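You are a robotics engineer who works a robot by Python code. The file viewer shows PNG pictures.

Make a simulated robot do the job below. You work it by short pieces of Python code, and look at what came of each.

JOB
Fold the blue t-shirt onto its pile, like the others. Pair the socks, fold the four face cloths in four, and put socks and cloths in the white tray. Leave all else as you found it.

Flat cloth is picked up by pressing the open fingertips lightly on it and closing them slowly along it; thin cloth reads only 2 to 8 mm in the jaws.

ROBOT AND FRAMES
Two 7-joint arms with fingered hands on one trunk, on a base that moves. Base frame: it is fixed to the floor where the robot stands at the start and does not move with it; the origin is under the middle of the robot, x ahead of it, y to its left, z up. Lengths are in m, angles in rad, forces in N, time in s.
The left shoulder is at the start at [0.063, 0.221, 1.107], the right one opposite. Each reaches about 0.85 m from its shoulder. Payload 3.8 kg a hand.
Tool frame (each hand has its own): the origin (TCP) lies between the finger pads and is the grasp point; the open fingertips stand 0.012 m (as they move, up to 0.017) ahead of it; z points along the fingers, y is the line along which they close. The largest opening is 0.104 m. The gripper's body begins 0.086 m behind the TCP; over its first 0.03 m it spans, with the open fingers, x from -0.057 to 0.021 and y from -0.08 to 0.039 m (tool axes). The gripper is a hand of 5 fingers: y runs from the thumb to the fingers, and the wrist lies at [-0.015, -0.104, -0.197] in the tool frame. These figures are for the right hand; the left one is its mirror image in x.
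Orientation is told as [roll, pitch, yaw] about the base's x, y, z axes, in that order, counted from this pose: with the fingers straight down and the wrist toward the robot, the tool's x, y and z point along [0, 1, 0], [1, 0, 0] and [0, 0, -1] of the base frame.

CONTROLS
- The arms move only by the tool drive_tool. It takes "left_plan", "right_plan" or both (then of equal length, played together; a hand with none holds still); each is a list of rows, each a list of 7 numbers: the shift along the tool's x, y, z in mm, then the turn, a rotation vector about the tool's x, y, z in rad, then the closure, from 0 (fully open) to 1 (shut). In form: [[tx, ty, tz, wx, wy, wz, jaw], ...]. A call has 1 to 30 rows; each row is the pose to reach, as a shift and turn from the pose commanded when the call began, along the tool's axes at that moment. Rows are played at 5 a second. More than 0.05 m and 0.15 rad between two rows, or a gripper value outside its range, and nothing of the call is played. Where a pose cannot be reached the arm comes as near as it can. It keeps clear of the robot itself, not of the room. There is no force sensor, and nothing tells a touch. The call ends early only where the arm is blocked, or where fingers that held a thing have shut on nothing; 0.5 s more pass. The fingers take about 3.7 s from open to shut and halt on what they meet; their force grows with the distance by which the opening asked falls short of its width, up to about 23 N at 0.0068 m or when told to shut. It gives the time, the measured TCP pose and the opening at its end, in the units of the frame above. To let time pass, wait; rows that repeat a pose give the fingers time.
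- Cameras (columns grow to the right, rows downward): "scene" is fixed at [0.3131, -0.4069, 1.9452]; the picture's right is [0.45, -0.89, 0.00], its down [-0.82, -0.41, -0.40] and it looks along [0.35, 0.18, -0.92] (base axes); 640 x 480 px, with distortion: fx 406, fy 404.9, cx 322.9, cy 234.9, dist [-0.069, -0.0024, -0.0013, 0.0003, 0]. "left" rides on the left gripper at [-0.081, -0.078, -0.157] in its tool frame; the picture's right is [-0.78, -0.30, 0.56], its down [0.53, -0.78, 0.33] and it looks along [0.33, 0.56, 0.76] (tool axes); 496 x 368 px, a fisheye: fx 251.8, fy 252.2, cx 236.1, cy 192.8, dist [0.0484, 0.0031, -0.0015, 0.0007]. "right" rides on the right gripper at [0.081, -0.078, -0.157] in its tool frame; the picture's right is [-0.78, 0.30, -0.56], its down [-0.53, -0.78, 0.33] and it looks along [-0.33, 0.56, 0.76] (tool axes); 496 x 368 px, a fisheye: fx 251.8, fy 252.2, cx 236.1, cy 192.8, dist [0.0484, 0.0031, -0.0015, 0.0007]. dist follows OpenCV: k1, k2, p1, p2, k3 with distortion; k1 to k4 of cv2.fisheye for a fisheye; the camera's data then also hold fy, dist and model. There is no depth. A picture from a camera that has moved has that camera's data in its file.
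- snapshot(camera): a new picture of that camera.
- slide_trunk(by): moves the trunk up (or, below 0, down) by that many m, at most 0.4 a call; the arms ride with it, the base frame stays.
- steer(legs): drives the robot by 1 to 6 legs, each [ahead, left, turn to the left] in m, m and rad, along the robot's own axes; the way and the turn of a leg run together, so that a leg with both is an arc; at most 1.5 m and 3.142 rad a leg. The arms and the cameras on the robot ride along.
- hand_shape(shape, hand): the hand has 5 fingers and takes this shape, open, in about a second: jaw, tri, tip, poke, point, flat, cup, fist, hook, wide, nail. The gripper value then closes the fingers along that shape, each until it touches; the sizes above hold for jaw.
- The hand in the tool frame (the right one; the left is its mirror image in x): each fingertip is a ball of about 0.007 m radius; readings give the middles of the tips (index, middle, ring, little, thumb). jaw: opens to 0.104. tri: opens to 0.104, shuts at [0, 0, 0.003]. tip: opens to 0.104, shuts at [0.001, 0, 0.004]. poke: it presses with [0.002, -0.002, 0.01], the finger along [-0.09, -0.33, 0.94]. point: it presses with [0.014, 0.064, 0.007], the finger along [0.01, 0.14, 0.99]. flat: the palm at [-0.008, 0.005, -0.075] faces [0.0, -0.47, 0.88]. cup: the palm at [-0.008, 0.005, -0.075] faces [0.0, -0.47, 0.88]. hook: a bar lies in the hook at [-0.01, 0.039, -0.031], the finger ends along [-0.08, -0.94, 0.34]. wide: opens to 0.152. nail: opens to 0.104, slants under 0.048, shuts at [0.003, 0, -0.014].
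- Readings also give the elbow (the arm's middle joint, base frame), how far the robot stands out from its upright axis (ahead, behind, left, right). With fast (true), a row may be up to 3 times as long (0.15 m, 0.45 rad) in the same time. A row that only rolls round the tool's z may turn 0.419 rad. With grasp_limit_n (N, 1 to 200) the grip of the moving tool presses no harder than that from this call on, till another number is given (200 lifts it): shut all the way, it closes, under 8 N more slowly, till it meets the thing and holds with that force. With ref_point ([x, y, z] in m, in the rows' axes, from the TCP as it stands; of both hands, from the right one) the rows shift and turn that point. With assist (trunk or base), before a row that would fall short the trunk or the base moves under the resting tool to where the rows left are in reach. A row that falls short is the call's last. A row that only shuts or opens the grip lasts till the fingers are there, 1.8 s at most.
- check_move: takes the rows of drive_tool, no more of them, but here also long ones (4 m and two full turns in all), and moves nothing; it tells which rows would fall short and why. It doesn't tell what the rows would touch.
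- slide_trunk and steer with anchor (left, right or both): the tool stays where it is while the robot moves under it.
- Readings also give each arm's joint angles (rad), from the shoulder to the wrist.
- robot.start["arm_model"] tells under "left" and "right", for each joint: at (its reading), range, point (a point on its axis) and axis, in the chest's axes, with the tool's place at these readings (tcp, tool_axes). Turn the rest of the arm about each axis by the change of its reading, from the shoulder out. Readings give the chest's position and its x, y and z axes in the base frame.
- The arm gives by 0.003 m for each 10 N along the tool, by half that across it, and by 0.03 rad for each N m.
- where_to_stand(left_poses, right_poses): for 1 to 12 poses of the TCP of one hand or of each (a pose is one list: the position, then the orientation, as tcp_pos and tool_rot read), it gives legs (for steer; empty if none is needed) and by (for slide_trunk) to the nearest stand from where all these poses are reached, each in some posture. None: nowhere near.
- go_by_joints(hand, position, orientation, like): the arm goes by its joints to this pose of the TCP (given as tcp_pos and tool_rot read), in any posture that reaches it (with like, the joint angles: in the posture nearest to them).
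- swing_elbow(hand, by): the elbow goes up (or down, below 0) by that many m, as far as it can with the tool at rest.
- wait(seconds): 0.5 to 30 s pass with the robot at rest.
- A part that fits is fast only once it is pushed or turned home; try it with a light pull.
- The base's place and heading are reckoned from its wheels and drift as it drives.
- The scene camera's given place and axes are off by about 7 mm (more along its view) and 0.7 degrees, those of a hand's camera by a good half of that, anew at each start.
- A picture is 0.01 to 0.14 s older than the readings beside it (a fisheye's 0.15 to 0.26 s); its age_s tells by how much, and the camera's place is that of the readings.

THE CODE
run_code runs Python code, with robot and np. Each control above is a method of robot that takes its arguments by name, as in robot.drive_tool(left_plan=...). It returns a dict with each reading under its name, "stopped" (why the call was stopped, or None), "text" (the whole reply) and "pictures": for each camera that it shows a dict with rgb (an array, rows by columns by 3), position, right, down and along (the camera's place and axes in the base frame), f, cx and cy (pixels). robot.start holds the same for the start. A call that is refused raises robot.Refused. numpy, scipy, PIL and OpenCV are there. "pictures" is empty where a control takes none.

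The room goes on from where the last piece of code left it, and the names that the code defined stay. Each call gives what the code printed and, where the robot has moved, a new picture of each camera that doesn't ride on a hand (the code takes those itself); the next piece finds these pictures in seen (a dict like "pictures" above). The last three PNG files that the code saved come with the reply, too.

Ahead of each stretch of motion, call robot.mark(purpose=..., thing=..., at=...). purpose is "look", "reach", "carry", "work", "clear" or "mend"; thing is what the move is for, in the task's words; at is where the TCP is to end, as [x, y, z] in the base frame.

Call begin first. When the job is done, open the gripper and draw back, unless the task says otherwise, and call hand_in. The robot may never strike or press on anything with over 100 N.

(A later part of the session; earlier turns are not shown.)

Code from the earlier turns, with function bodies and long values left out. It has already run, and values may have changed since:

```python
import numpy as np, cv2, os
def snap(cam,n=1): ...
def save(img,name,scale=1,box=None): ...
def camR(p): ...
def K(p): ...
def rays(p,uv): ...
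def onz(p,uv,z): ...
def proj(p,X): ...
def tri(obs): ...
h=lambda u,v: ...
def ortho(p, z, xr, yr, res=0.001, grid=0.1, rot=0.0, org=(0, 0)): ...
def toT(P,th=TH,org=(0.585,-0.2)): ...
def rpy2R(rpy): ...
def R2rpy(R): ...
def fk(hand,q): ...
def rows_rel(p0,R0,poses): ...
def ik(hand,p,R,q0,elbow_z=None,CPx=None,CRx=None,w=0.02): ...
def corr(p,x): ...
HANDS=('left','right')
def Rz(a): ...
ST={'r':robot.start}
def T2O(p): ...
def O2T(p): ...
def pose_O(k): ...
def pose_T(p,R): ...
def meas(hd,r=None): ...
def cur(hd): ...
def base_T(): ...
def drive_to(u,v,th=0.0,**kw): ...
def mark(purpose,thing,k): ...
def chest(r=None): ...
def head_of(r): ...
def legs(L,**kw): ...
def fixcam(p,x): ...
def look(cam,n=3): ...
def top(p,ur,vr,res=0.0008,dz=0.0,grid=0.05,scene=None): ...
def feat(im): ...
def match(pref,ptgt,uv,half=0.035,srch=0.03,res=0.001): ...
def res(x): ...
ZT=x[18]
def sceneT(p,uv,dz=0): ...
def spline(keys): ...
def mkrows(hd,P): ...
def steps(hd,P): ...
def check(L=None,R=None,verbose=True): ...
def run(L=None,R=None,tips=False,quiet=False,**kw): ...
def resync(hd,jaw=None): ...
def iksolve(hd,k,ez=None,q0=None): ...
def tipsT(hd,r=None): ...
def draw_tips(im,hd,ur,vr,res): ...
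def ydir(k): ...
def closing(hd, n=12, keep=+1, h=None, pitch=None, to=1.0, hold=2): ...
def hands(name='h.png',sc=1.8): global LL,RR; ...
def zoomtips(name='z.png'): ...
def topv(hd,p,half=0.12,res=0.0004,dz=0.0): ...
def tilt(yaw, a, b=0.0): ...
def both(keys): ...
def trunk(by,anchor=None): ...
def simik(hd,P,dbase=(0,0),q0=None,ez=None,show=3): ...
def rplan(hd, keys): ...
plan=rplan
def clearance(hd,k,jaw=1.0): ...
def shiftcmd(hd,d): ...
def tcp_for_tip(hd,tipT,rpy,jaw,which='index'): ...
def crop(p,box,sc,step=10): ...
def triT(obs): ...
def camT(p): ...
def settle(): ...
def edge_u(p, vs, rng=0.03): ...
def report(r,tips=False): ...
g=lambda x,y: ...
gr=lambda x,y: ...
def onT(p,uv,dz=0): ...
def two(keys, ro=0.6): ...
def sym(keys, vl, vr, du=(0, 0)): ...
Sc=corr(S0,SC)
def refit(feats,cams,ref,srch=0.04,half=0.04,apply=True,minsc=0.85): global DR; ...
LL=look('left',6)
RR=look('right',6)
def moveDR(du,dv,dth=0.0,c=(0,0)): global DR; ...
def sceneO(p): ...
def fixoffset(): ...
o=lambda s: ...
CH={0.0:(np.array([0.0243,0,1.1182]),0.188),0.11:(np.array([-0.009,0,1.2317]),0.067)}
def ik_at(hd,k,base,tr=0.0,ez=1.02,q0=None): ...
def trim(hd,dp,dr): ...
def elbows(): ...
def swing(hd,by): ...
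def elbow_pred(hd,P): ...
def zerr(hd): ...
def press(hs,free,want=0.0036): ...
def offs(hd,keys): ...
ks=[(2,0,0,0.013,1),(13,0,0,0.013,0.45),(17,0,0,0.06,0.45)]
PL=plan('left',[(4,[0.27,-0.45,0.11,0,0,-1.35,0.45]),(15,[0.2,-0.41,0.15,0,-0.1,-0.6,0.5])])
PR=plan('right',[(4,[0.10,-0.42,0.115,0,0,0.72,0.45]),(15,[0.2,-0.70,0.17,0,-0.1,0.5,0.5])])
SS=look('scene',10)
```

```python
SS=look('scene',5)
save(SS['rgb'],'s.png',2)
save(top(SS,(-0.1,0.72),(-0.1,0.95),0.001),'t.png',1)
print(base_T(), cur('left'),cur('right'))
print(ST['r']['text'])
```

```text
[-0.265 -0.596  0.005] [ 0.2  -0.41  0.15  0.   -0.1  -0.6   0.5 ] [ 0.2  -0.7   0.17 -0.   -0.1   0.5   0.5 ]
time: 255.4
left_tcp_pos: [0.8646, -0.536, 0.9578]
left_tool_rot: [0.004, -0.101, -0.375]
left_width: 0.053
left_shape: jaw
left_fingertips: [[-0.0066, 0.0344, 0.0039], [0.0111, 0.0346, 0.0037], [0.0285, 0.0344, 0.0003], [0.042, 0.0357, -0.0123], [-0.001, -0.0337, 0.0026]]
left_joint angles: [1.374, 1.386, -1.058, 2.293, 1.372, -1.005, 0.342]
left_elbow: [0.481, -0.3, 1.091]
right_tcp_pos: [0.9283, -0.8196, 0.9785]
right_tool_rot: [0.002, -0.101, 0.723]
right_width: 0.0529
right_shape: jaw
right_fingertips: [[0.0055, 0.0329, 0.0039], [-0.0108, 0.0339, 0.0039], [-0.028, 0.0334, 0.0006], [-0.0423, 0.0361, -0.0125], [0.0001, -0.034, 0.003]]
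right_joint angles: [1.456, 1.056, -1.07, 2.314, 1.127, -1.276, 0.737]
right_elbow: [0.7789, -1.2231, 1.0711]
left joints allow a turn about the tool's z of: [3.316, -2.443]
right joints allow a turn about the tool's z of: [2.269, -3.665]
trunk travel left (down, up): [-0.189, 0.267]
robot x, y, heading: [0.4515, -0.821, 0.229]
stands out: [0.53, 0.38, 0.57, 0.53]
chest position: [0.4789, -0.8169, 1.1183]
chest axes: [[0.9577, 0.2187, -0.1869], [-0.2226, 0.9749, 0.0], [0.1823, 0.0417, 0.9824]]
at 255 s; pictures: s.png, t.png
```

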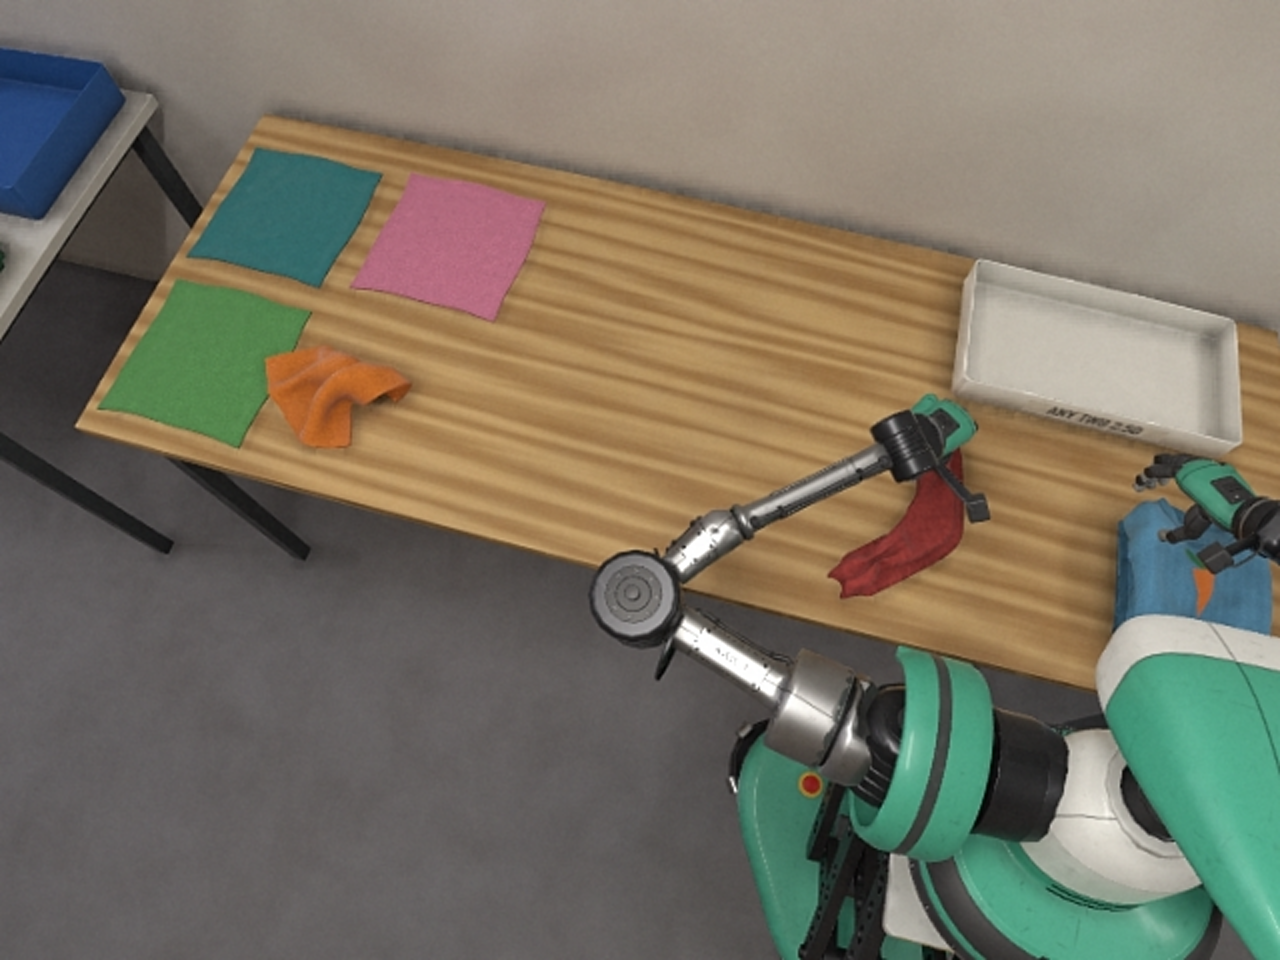

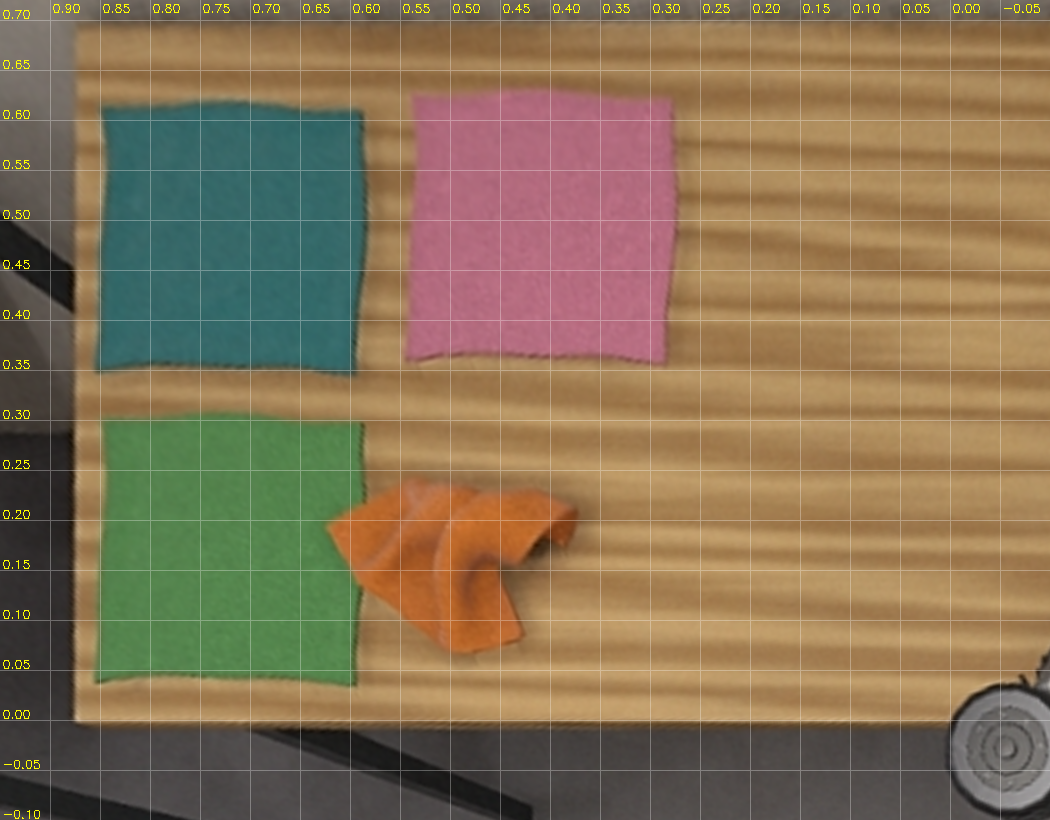

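```python
mark('reach','orange face cloth',[0.17,0.40,0.17])
drive_to(-0.30,0.48,0.0)
print(base_T(),cur('left').round(3),cur('right').round(3))
hands()
SS=look('scene',5)
```

```text
t 261.7 stopped None base [-0.27   0.463 -0.034]
  left meas [ 0.199  0.635  0.149  0.004 -0.101 -0.632] err mm [ 1.4 -0.1 -0.5] rot [ 0.003 -0.003  0.001] w 0.053 elbow z 1.09 q [ 1.37  1.39 -1.06  2.29  1.37 -1.    0.34]
  right meas [ 0.189  0.344  0.17   0.002 -0.101  0.465] err mm [ 0.4 -1.  -0.2] rot [ 0.002  0.    -0.003] w 0.0529 elbow z 1.07 q [ 1.46  1.05 -1.07  2.31  1.13 -1.28  0.74]
[-0.27   0.463 -0.034] [ 0.198  0.635  0.15  -0.    -0.1   -0.632  0.5  ] [ 0.188  0.345  0.17  -0.    -0.1    0.468  0.5  ]
at 262 s; pictures: scene, h.png
```

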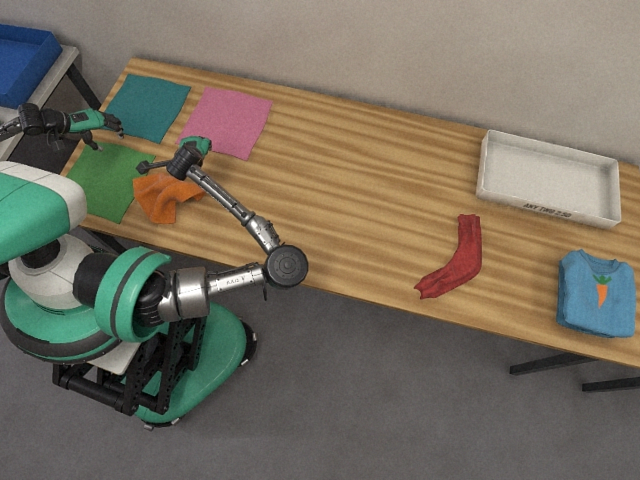

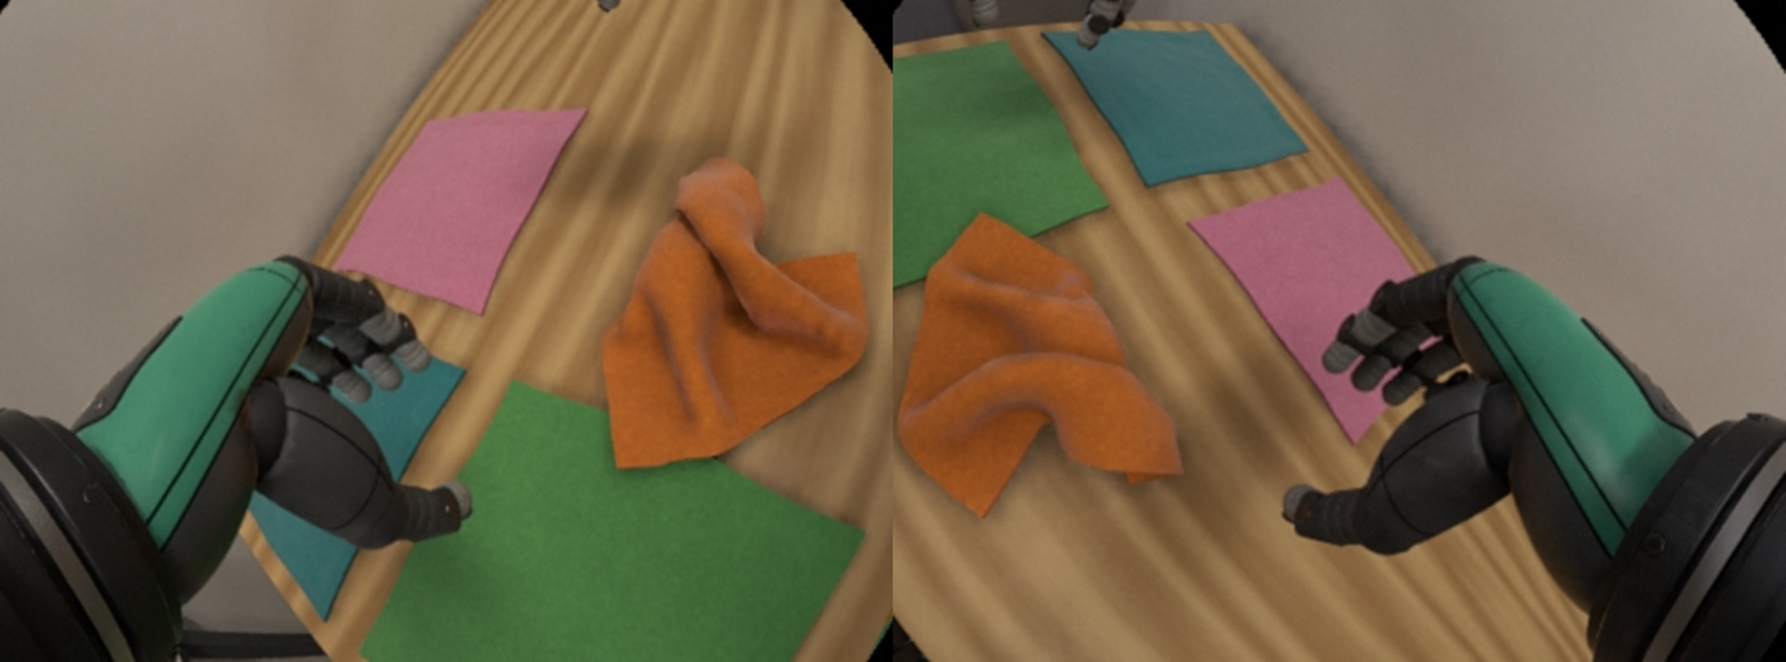

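```python
feats=[(0.297,0.59),(0.04,0.594),(0.346,0.595),(0.36,0.544),(0.357,0.286),(0.347,0.853),(0.30,0.848),(0.61,0.59),(0.62,0.28),(0.622,0.537)]
refit(feats,[LL,RR],Sc,srch=0.06,half=0.04,apply=True,minsc=0.8)
save(np.hstack([top(LL,(0,0.66),(0.25,0.9),0.001),top(RR,(0,0.66),(0.25,0.9),0.001)]),'t.png',1)
for nm,a,b in [('left corner',(617,468),(981,212)),('near corner',(856,253),(983,518)),('green fr',(513,380),(1109,205)),('teal nr',(465,368),(1149,186)),('pink nl',(483,315),(1187,222)),('pink nr',(587,109),(1355,444))]:
    print(nm,triT([(LL,g(*a)),(RR,gr(*b))]))
```

```text
(0.297, 0.59) [-26.1 -11.7] 0.98
(0.346, 0.595) [-27.9  -8.1] 0.99
(0.36, 0.544) [-24.9  -8.6] 0.97
(0.357, 0.286) [-16.7 -14.7] 0.96
(0.62, 0.28) [-17.1  -5.3] 0.95
(0.297, 0.59) [-20.8 -11.5] 0.99
(0.346, 0.595) [-22.2  -7.8] 0.99
(0.36, 0.544) [-19.6  -6.9] 0.98
(0.357, 0.286) [-11.6   0.5] 0.81
(0.347, 0.853) [-28.9  -5.1] 0.97
(0.3, 0.848) [-28.1  -8.2] 0.94
(0.61, 0.59) [-15.6   1.2] 0.99
(0.622, 0.537) [-14.4   0.8] 0.97
fit [-0.021 -0.007  0.023]
DR [-0.016  0.013  0.036] base [-0.25   0.484 -0.057]
left corner (array([0.187, 0.616, 0.009]), [0.0024, 0.0024])
near corner (array([0.081, 0.42 , 0.007]), [0.0029, 0.0029])
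green fr (array([0.296, 0.587, 0.001]), [0.0021, 0.0021])
teal nr (array([0.344, 0.593, 0.002]), [0.0024, 0.0024])
pink nl (array([0.356, 0.543, 0.002]), [0.0029, 0.0029])
pink nr (array([0.356, 0.282, 0.004]), [0.0019, 0.0019])
at 262 s; pictures: t.png
```

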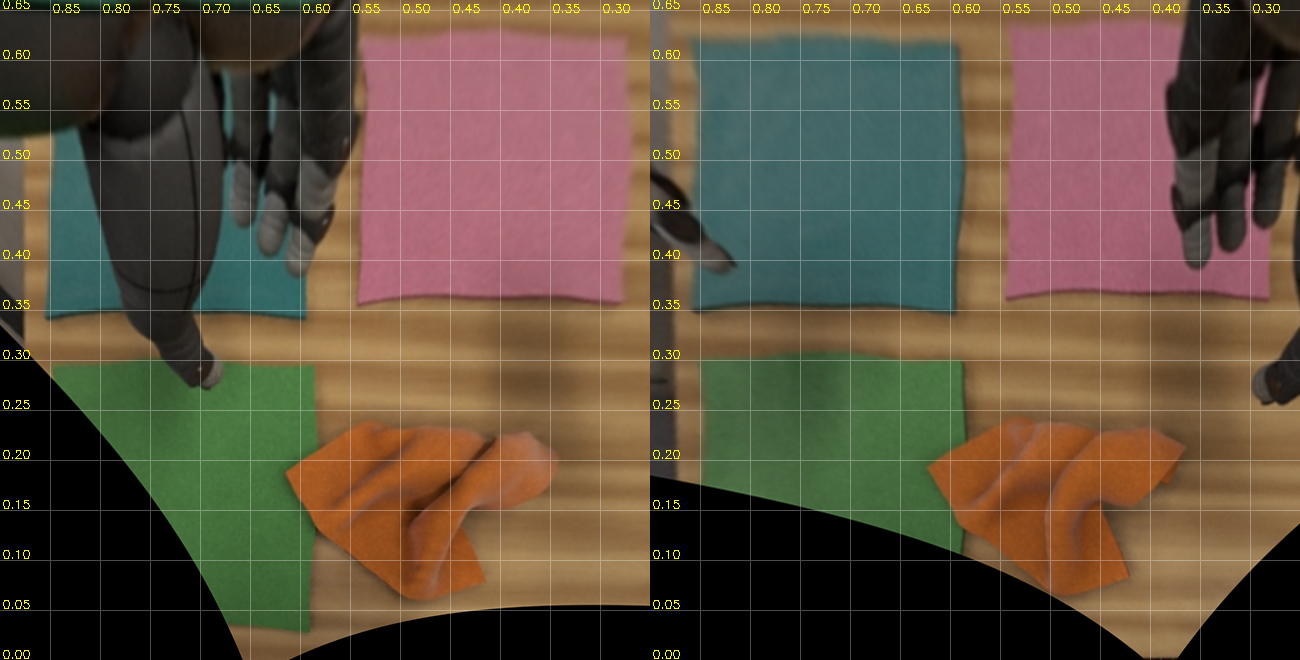

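```python
L8=look('left',8);R8=look('right',8)
from PIL import Image
def cz(p,box,sc):
    x0,y0,x1,y1=box; im=np.clip(p['rgb'][y0:y1,x0:x1],0,255).astype(np.uint8)
    return cv2.resize(im,None,fx=sc,fy=sc,interpolation=cv2.INTER_CUBIC)
import cv2
a=cz(L8,(320,75,496,275),5); b=cz(R8,(0,100,176,300),5)
save(np.hstack([a,b]),'z.png',1)
save(cz(Sc,(120,160,220,235),10),'z2.png',1)
```

```text
at 262 s; pictures: z.png, z2.png
```

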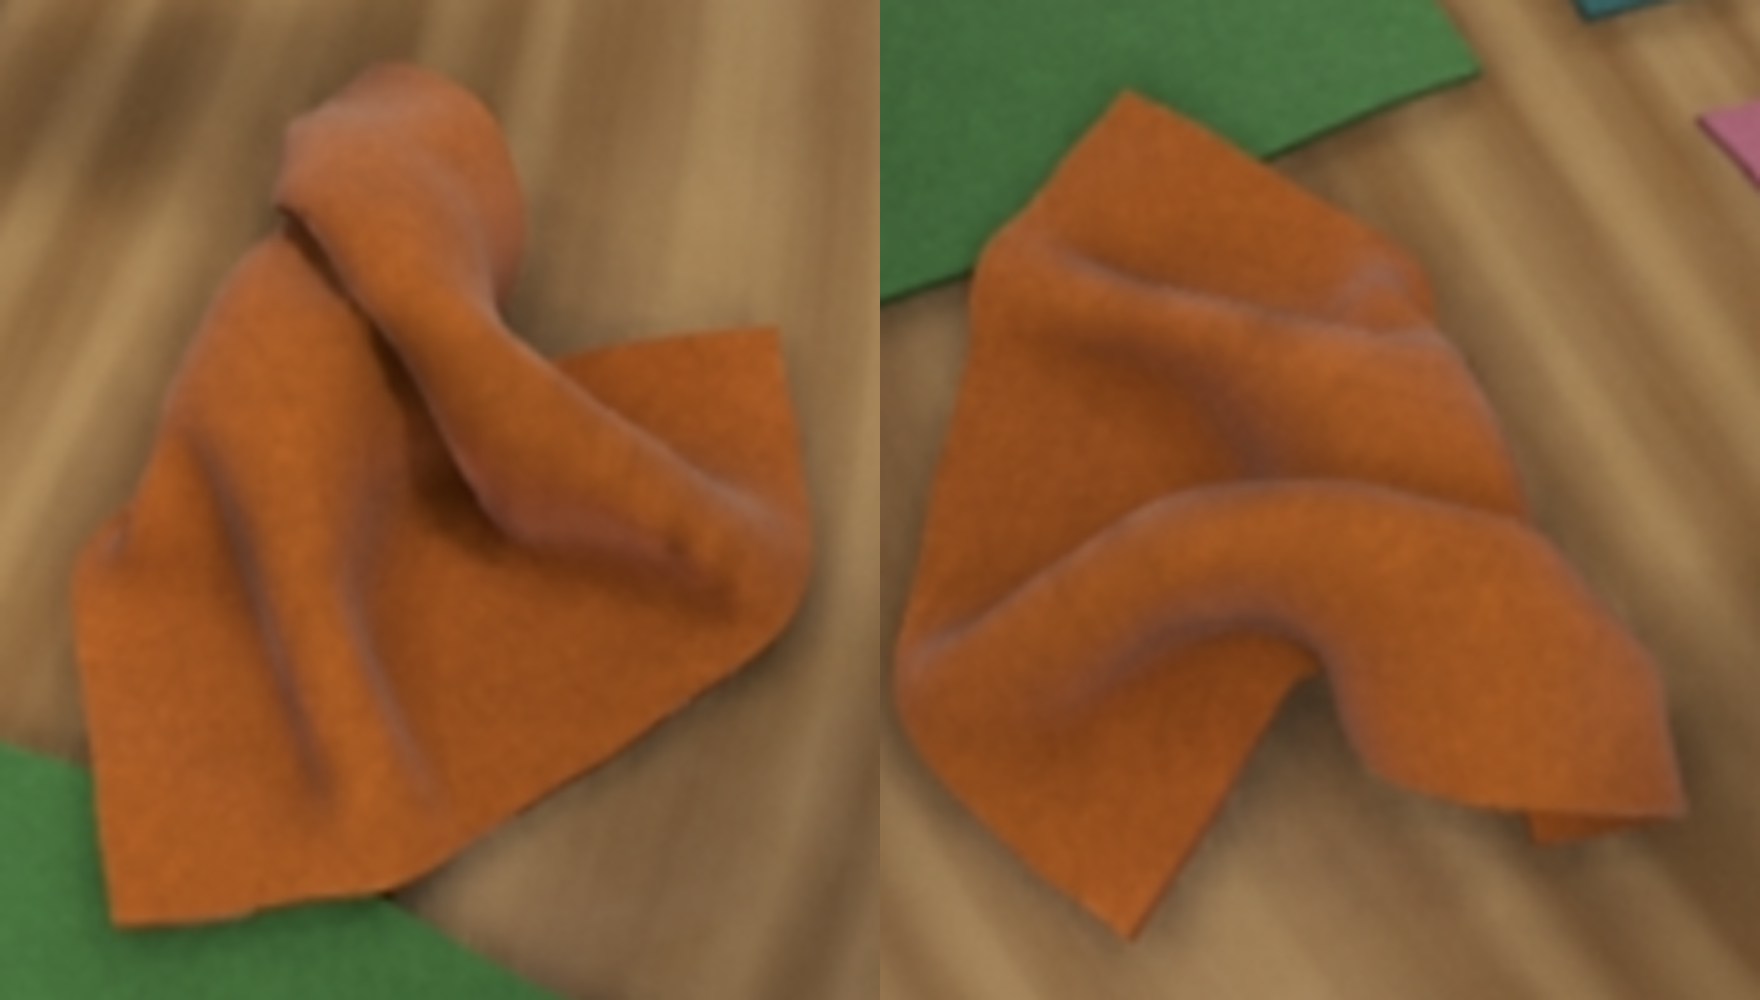

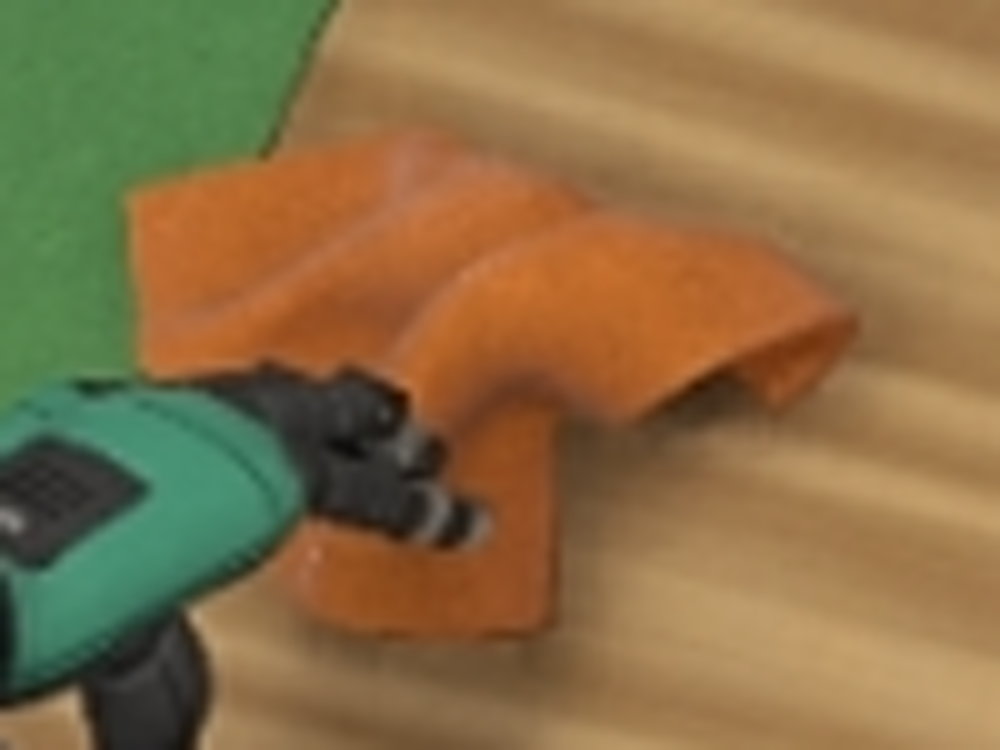

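```python
print(O2T(R8['position'])-[0,0,ZT],O2T(L8['position'])-[0,0,ZT])
im=top(R8,(0.04,0.26),(0.36,0.64),0.00025,0.005,0.02)
save(im,'t.png',1)
```

```text
[0.088 0.387 0.316] [0.098 0.639 0.302]
at 262 s; pictures: t.png
```

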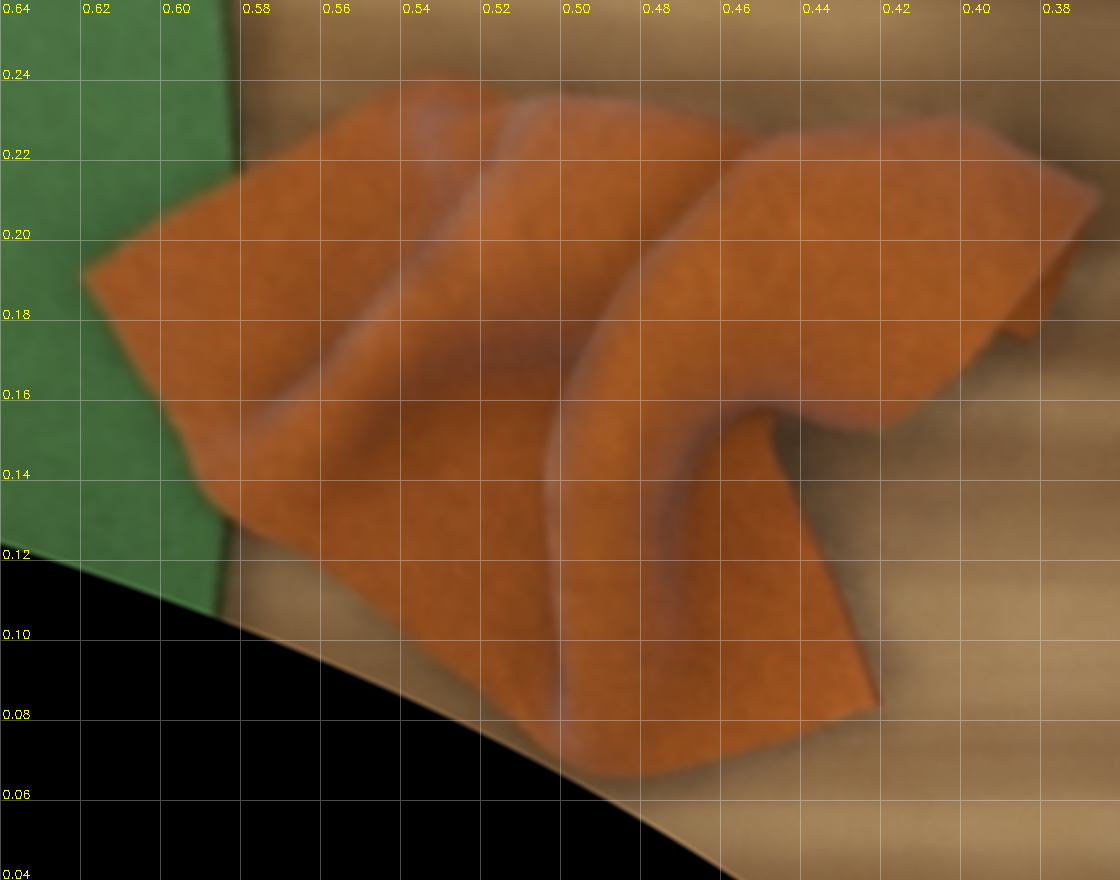

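```python
kA=[0.110,0.449,0.022,0,0.0,0.2,0.6]
PR=plan('right',[(6,[0.108,0.44,0.06,0,0,0.22,0.6]),(9,kA)])
PL=plan('left',[(9,[0.19,0.70,0.13,0,-0.05,-0.45,0.54])])
check(PL,PR); print(elbow_pred('right',PR),elbow_pred('left',PL))
P2=np.vstack([PR,np.array([[0.11,0.449,0.008,0,0,0.2,0.6],[0.115,0.41,0.03,0,0,0.15,0.6],[0.12,0.37,0.04,0,0,0.1,0.6],[0.125,0.325,0.04,0,0,0.0,0.6]])])
check(None,P2)
```

```text
every row is in reach [(np.float64(0.011), 0.035), (np.float64(0.039), 0.058)]
(array([0.01, 0.09, 0.19]), array([0.01, 0.09, 0.19])) (array([-0.08,  0.98,  0.28]), array([-0.14,  0.99,  0.31]))
right hand would fall short: row 12, 13 (row 12: joint 4 at its end (1 is at the shoulder); short by 0.026 m and 0.035 rad; the last pose is in reach with the trunk moved by 0.05 m; with assist the robot looks for a place from which the rows are in reach) [(np.float64(0.045), 0.1)]
at 262 s; pictures: scene
```

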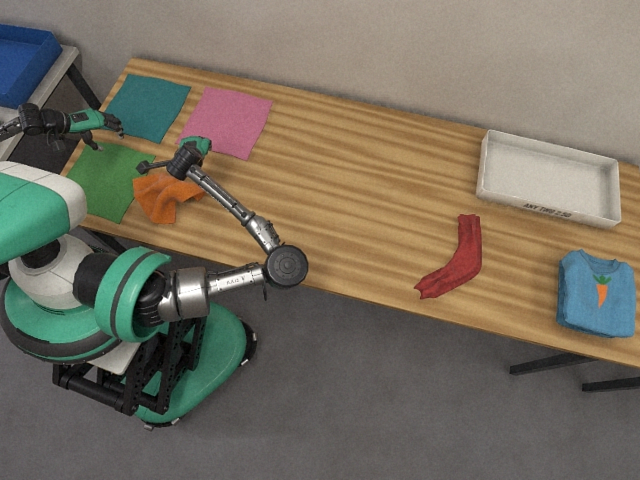

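```python
print([ (j['range']) for j in robot.start['arm_model']['right']['joints']] if 'joints' in robot.start['arm_model']['right'] else robot.start['arm_model']['right'])
print(CH.keys(),CH)
def ok(hd,k):
    r=robot.check_move(**{hd+'_plan':mkrows(hd,np.array([k]))}); t=r['text']
    return 'ok' if 'short' not in t else t[t.find('('):][:110]
for k in ([0.14,0.32,0.04,0,0,0.4,1],[0.15,0.32,0.04,0,0,0.2,1],[0.16,0.32,0.04,0,0,0.0,1],[0.2,0.32,0.28,0,0,0.0,1],[0.2,0.32,0.28,0,-0.3,0.0,1],[0.25,0.32,0.28,0,-0.3,0.0,1],[0.2,0.32,0.14,0,-0.0,0.0,1],[0.2,0.32,0.02,0,-0.5,0.0,1],[0.25,0.32,0.02,0,-0.5,0.0,1],[0.49,0.305,0.008,0,0,0.0,1]):
    print(k,ok('right',k))
print(tilt(0,0.5))
```

```text
{'at': [-0.07662, 1.92405, 0.47037, 2.40175, 1.36066, -1.09188, 1.10881], 'range': [[-1.15192, 2.96706], [-0.40143, 2.56563], [-2.56563, 2.56563], [0.03491, 2.51327], [-2.86234, 2.86234], [-2.00713, 2.00713], [-3.00197, 3.00197]], 'point': [[0.0404, -0.1521, -0.0037], [0.0404, -0.2211, -0.0037], [0.0427, -0.3033, 0.0265], [0.0754, -0.4904, 0.1076], [0.1592, -0.4219, 0.1207], [0.2934, -0.2438, 0.1174], [0.3342, -0.2435, 0.0806]], 'axis': [[0.0, -1.0, 0.0], [-0.9971, 0.0, 0.0763], [0.0264, -0.9383, 0.3449], [-0.3882, 0.3084, 0.8685], [0.6016, 0.7987, -0.0147], [0.6018, -0.4411, 0.6658], [0.7434, 0.0047, -0.6688]], 'slides': [False, False, False, False, False, False, False], 'tcp': [0.4335, -0.2279, -0.0562], 'tool_axes': [[-0.0071, 1.0, -0.0007], [0.9815, 0.0071, 0.1913], [0.1913, 0.0006, -0.9815]]}
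dict_keys([0.0, 0.11]) {0.0: (array([0.024, 0.   , 1.118]), 0.188), 0.11: (array([-0.009,  0.   ,  1.232]), 0.067)}
[0.14, 0.32, 0.04, 0, 0, 0.4, 1] ok
[0.15, 0.32, 0.04, 0, 0, 0.2, 1] ok
[0.16, 0.32, 0.04, 0, 0, 0.0, 1] ok
[0.2, 0.32, 0.28, 0, 0, 0.0, 1] ok
[0.2, 0.32, 0.28, 0, -0.3, 0.0, 1] ok
[0.25, 0.32, 0.28, 0, -0.3, 0.0, 1] ok
[0.2, 0.32, 0.14, 0, -0.0, 0.0, 1] ok
[0.2, 0.32, 0.02, 0, -0.5, 0.0, 1] ok
[0.25, 0.32, 0.02, 0, -0.5, 0.0, 1] ok
[0.49, 0.305, 0.008, 0, 0, 0.0, 1] ok
[np.float64(0.0), np.float64(-0.5), np.float64(0.0)]
at 262 s; pictures: scene
```

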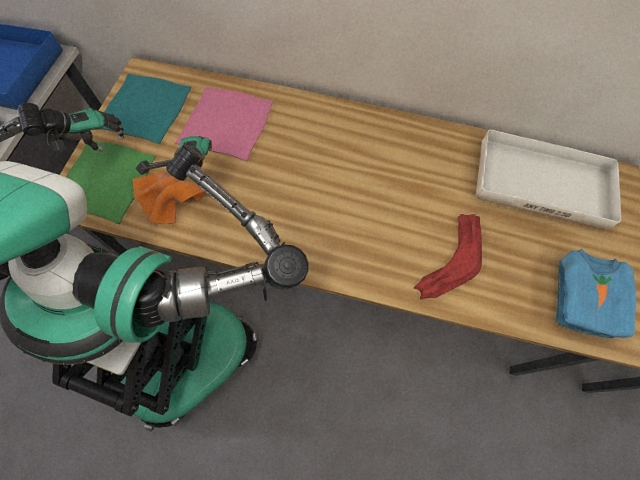

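```python
mark('reach','orange face cloth',kA)
PR=plan('right',[(6,[0.104,0.44,0.06,0,0,0.22,0.6]),(9,kA)])
PL=plan('left',[(9,[0.19,0.68,0.12,0,-0.05,-0.45,0.54])])
run(PL,PR,tips=True)
hands(); save(topv('right',RR,0.1,0.0003,0.004),'t.png',1)
print(zerr('right'))
```

```text
t 263.9 stopped None base [-0.25   0.484 -0.057]
  left meas [ 0.192  0.681  0.12   0.002 -0.049 -0.451] err mm [ 1.8  0.6 -0.4] rot [ 0.002  0.    -0.001] w 0.0476 elbow z 1.1 q [ 1.31  1.54 -1.09  2.43  1.23 -1.    0.59]
    tips [[-0.0055, 0.0307, 0.0045], [0.0115, 0.031, 0.0038], [0.0294, 0.0329, 0.0005], [0.0425, 0.0334, -0.0118], [0.0005, -0.0319, 0.0026]]
  right meas [ 0.111  0.45   0.022 -0.002  0.     0.201] err mm [ 0.9  0.6 -0.1] rot [-0.002 -0.     0.001] w 0.0426 elbow z 0.99 q [ 1.25  0.68 -1.48  2.43  0.5  -1.6   1.38]
    tips [[0.006, 0.028, 0.0038], [-0.0112, 0.0282, 0.0039], [-0.0274, 0.0275, 0.0004], [-0.0433, 0.0312, -0.0115], [0.0, -0.0286, 0.0035]]
-9.943892896846496e-05
at 264 s; pictures: scene, h.png, t.png
```

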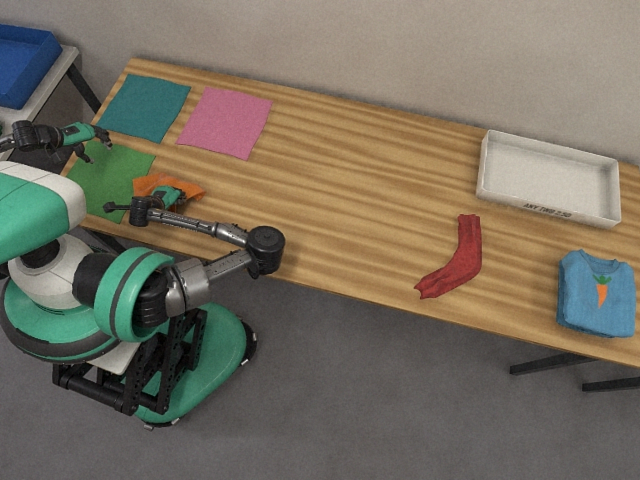

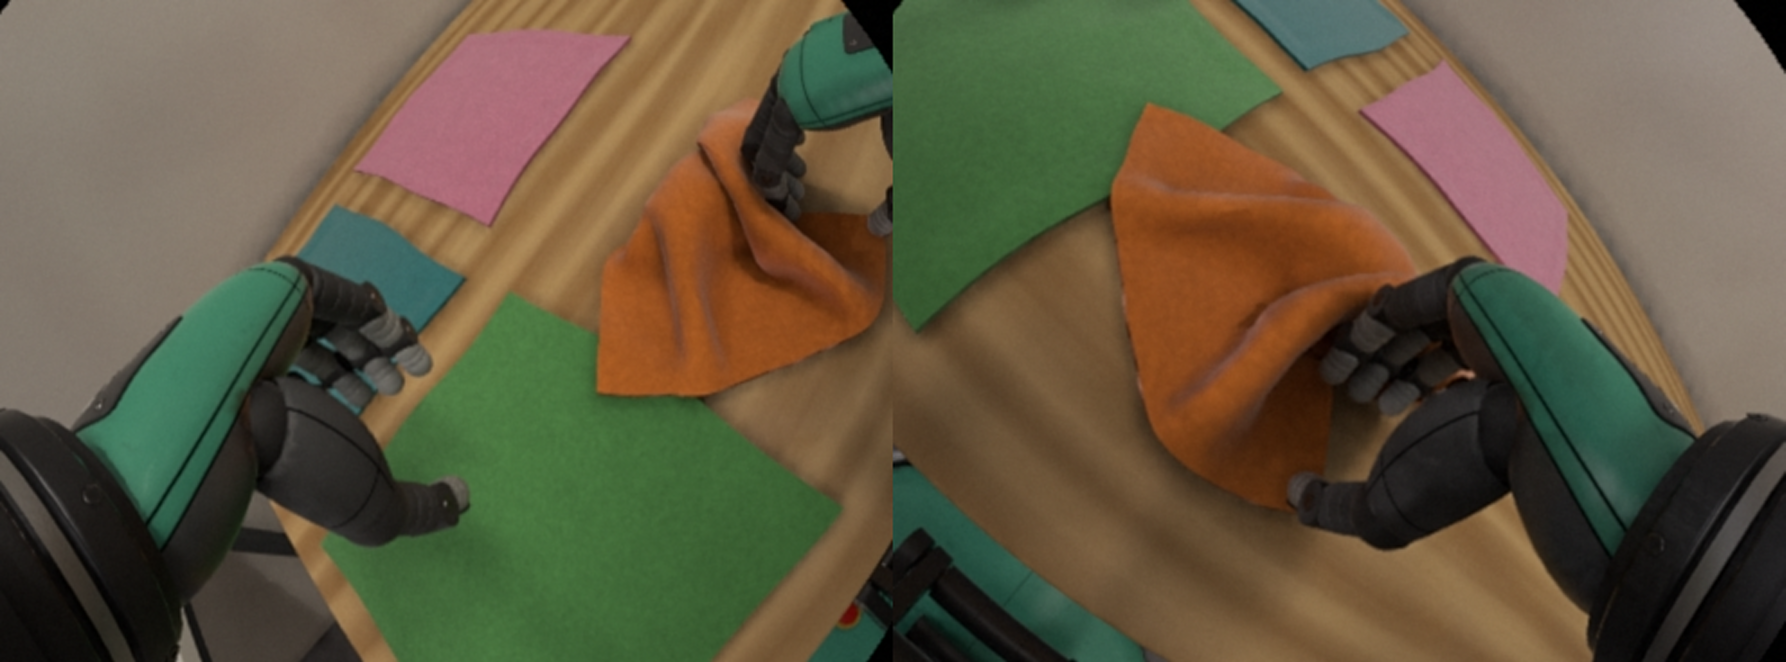

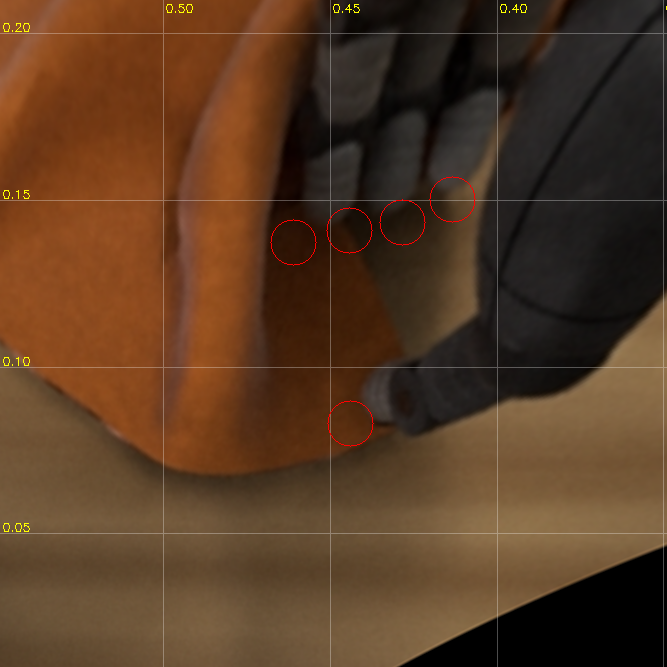

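```python
free={'right':zerr('right')}
k=cur('right'); k[:3]=[0.113,0.452,0.0085]
run(None,plan('right',[(3,k)]),quiet=True)
print(meas('right'),zerr('right'))
press(['right'],free)
run(None,closing('right',11,0),tips=True,grasp_limit_n=12)
hands()
```

```text
[ 0.113  0.452  0.011 -0.    -0.005  0.201] 0.0027005610710315597
pressed {'right': (np.float64(0.0112), np.float64(0.0028))}
t 267.8 stopped None base [-0.25   0.484 -0.057]
  left meas [ 0.192  0.68   0.119  0.002 -0.05  -0.451] err mm [ 1.5  0.3 -0.8] rot [ 0.002 -0.001 -0.001] w 0.0476 elbow z 1.1 q [ 1.31  1.54 -1.09  2.43  1.22 -1.    0.59]
    tips [[-0.0055, 0.0307, 0.0045], [0.0115, 0.031, 0.0038], [0.0294, 0.0329, 0.0005], [0.0425, 0.0334, -0.0118], [0.0005, -0.0319, 0.0026]]
  right meas [ 0.114  0.452  0.011 -0.    -0.003  0.201] err mm [0.7 0.3 2.3] rot [ 0.001 -0.003  0.001] w 0.0155 elbow z 0.99 q [ 1.23  0.68 -1.5   2.4   0.46 -1.58  1.38]
    tips [[0.0071, 0.0125, 0.0032], [-0.011, 0.0124, 0.0038], [-0.0284, 0.0083, 0.0002], [-0.0416, 0.0117, -0.012], [0.0008, -0.0069, -0.0004]]
at 268 s; pictures: scene, h.png
```

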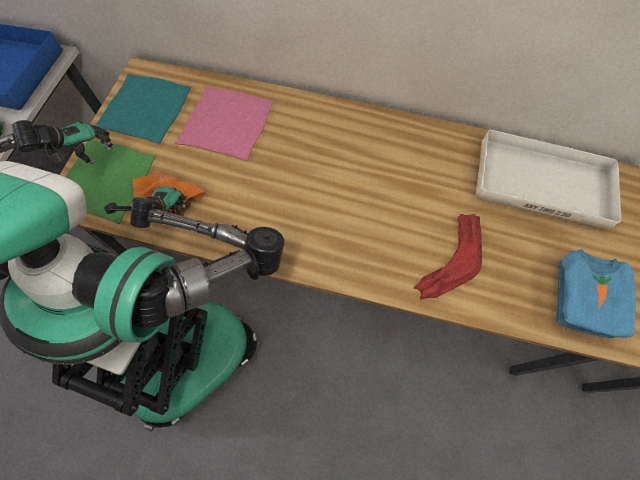

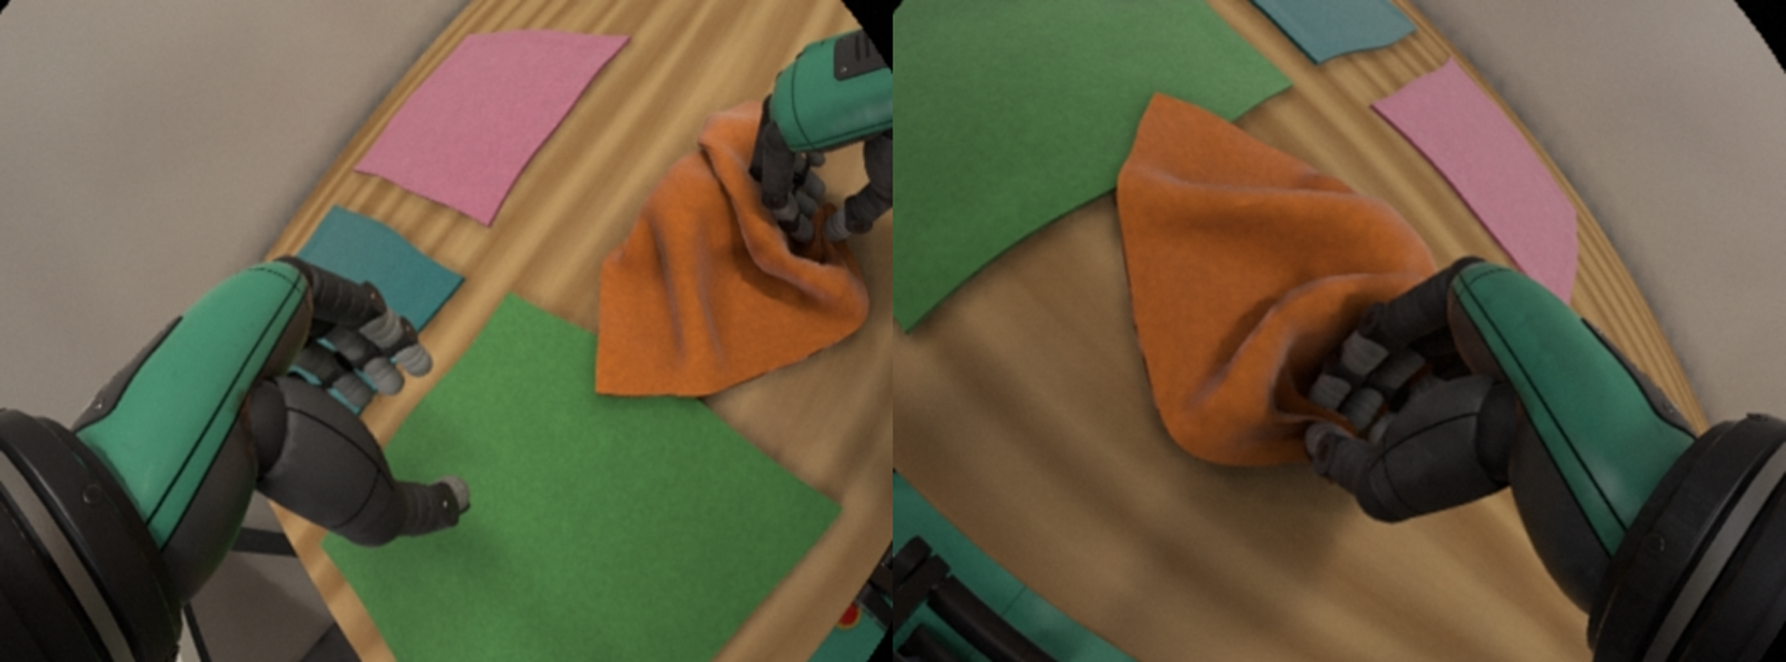

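```python
mark('work','orange face cloth',[0.145,0.32,0.035])
k=cur('right'); k1=k.copy(); k1[2]=0.0115; k2=k.copy(); k2[2]=0.014
PR=plan('right',[(2,k1),(4,k2),(8,[0.122,0.40,0.045,0,0,0.3,1]),(13,[0.145,0.32,0.035,0,0,0.3,1])])
check(None,PR)
run(None,PR,tips=True)
hands()
```

```text
every row is in reach [(np.float64(0.022), 0.034)]
t 270.8 stopped None base [-0.25   0.484 -0.057]
  left meas [ 0.192  0.68   0.119  0.001 -0.049 -0.451] err mm [ 1.7  0.4 -0.8] rot [ 0.001  0.    -0.001] w 0.0476 elbow z 1.1 q [ 1.31  1.54 -1.09  2.43  1.22 -1.    0.59]
    tips [[-0.0055, 0.0307, 0.0045], [0.0115, 0.031, 0.0038], [0.0294, 0.0329, 0.0005], [0.0425, 0.0334, -0.0118], [0.0005, -0.0319, 0.0026]]
  right meas [ 0.145  0.319  0.035 -0.002  0.     0.301] err mm [ 0.1 -0.9  0.2] rot [-0.002 -0.001  0.001] w 0.0091 elbow z 1.06 q [ 1.25  1.26 -1.34  2.48  0.75 -1.14  0.98]
    tips [[0.0069, 0.0123, 0.005], [-0.0105, 0.0104, 0.004], [-0.028, 0.0076, -0.0004], [-0.042, 0.0084, -0.0126], [0.0018, -0.007, 0.0007]]
at 271 s; pictures: scene, h.png
```

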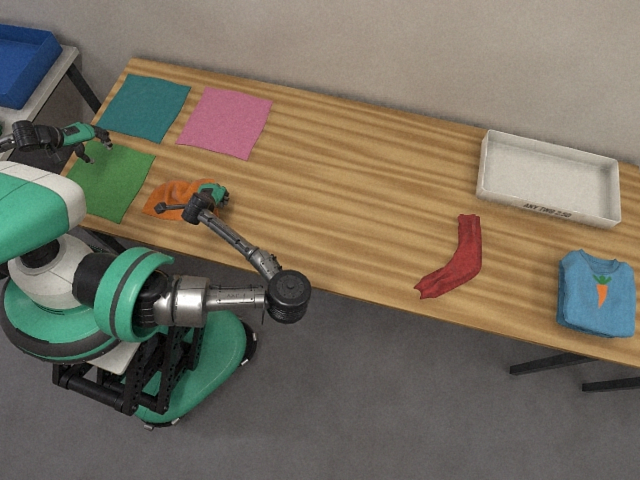

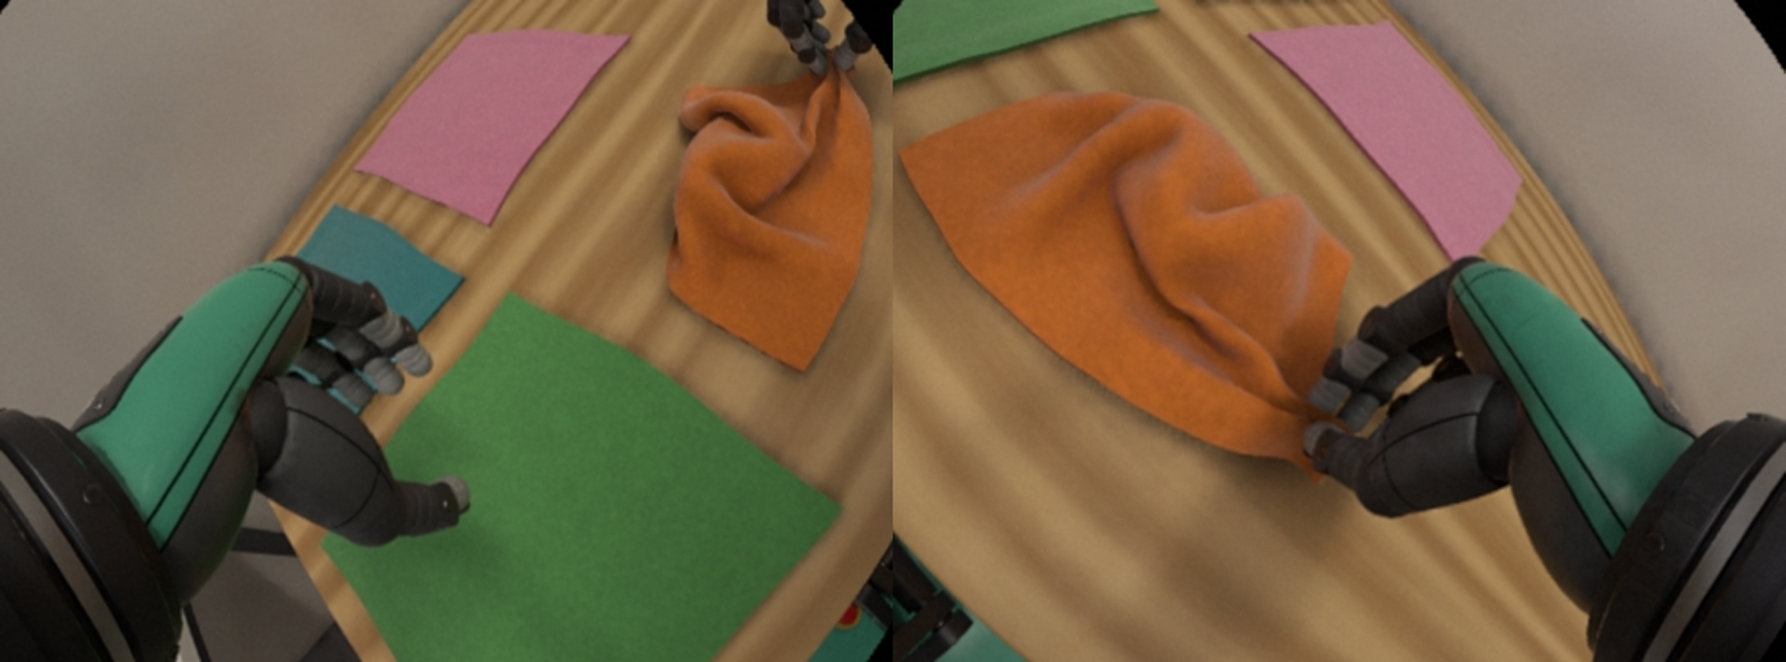

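```python
print(triT([(LL,g(804,371)),(RR,gr(900,152))]))
save(np.hstack([top(LL,(0.04,0.3),(0.28,0.62),0.0004,0.003,0.02),top(RR,(0.04,0.3),(0.28,0.62),0.0004,0.003,0.02)]),'t.png',1)
```

```text
(array([0.089, 0.539, 0.005]), [0.0023, 0.0023])
at 271 s; pictures: t.png
```

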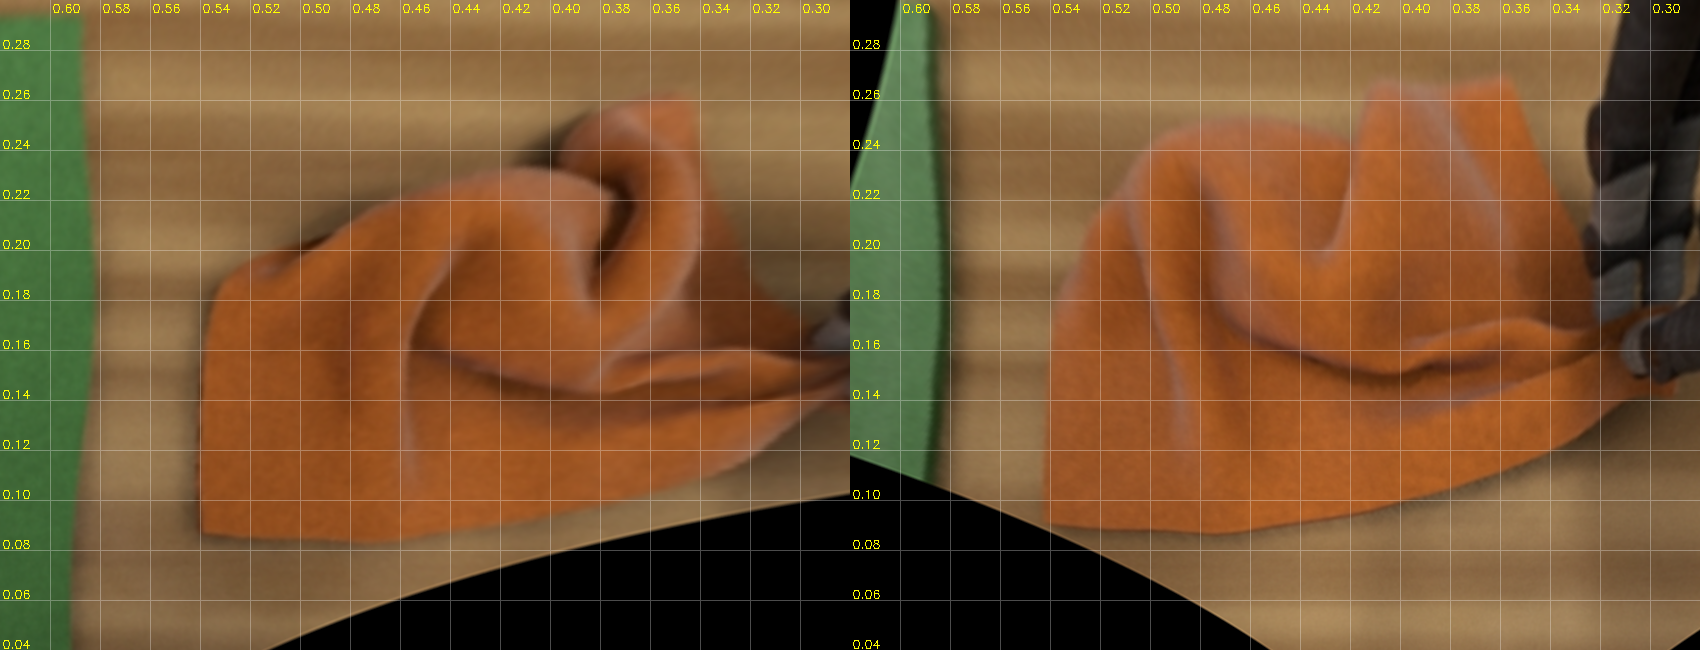

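```python
kB=[0.126,0.520,0.018,0,0.005,-0.12,0.6]
PL=plan('left',[(6,[0.13,0.54,0.055,0,0,-0.2,0.6]),(9,kB)])
k2=np.array(kB); k2[2]=0.005
if check(np.vstack([PL,k2]),None):
    print(elbow_pred('left',PL))
    mark('reach','orange face cloth',kB)
    run(PL,None,tips=True)
    hands(); save(topv('left',LL,0.08,0.0003,0.004),'t.png',1)
```

```text
left hand would fall short: row 3, 4, 5, 6, 7, 8 (row 3: joint 4 at its end (1 is at the shoulder); short by 0.025 m and 0.035 rad; another posture of the arm reaches the last pose; with assist the robot looks for a place from which the rows are in reach) [(np.float64(0.038), 0.057)]
at 271 s; pictures: scene
```

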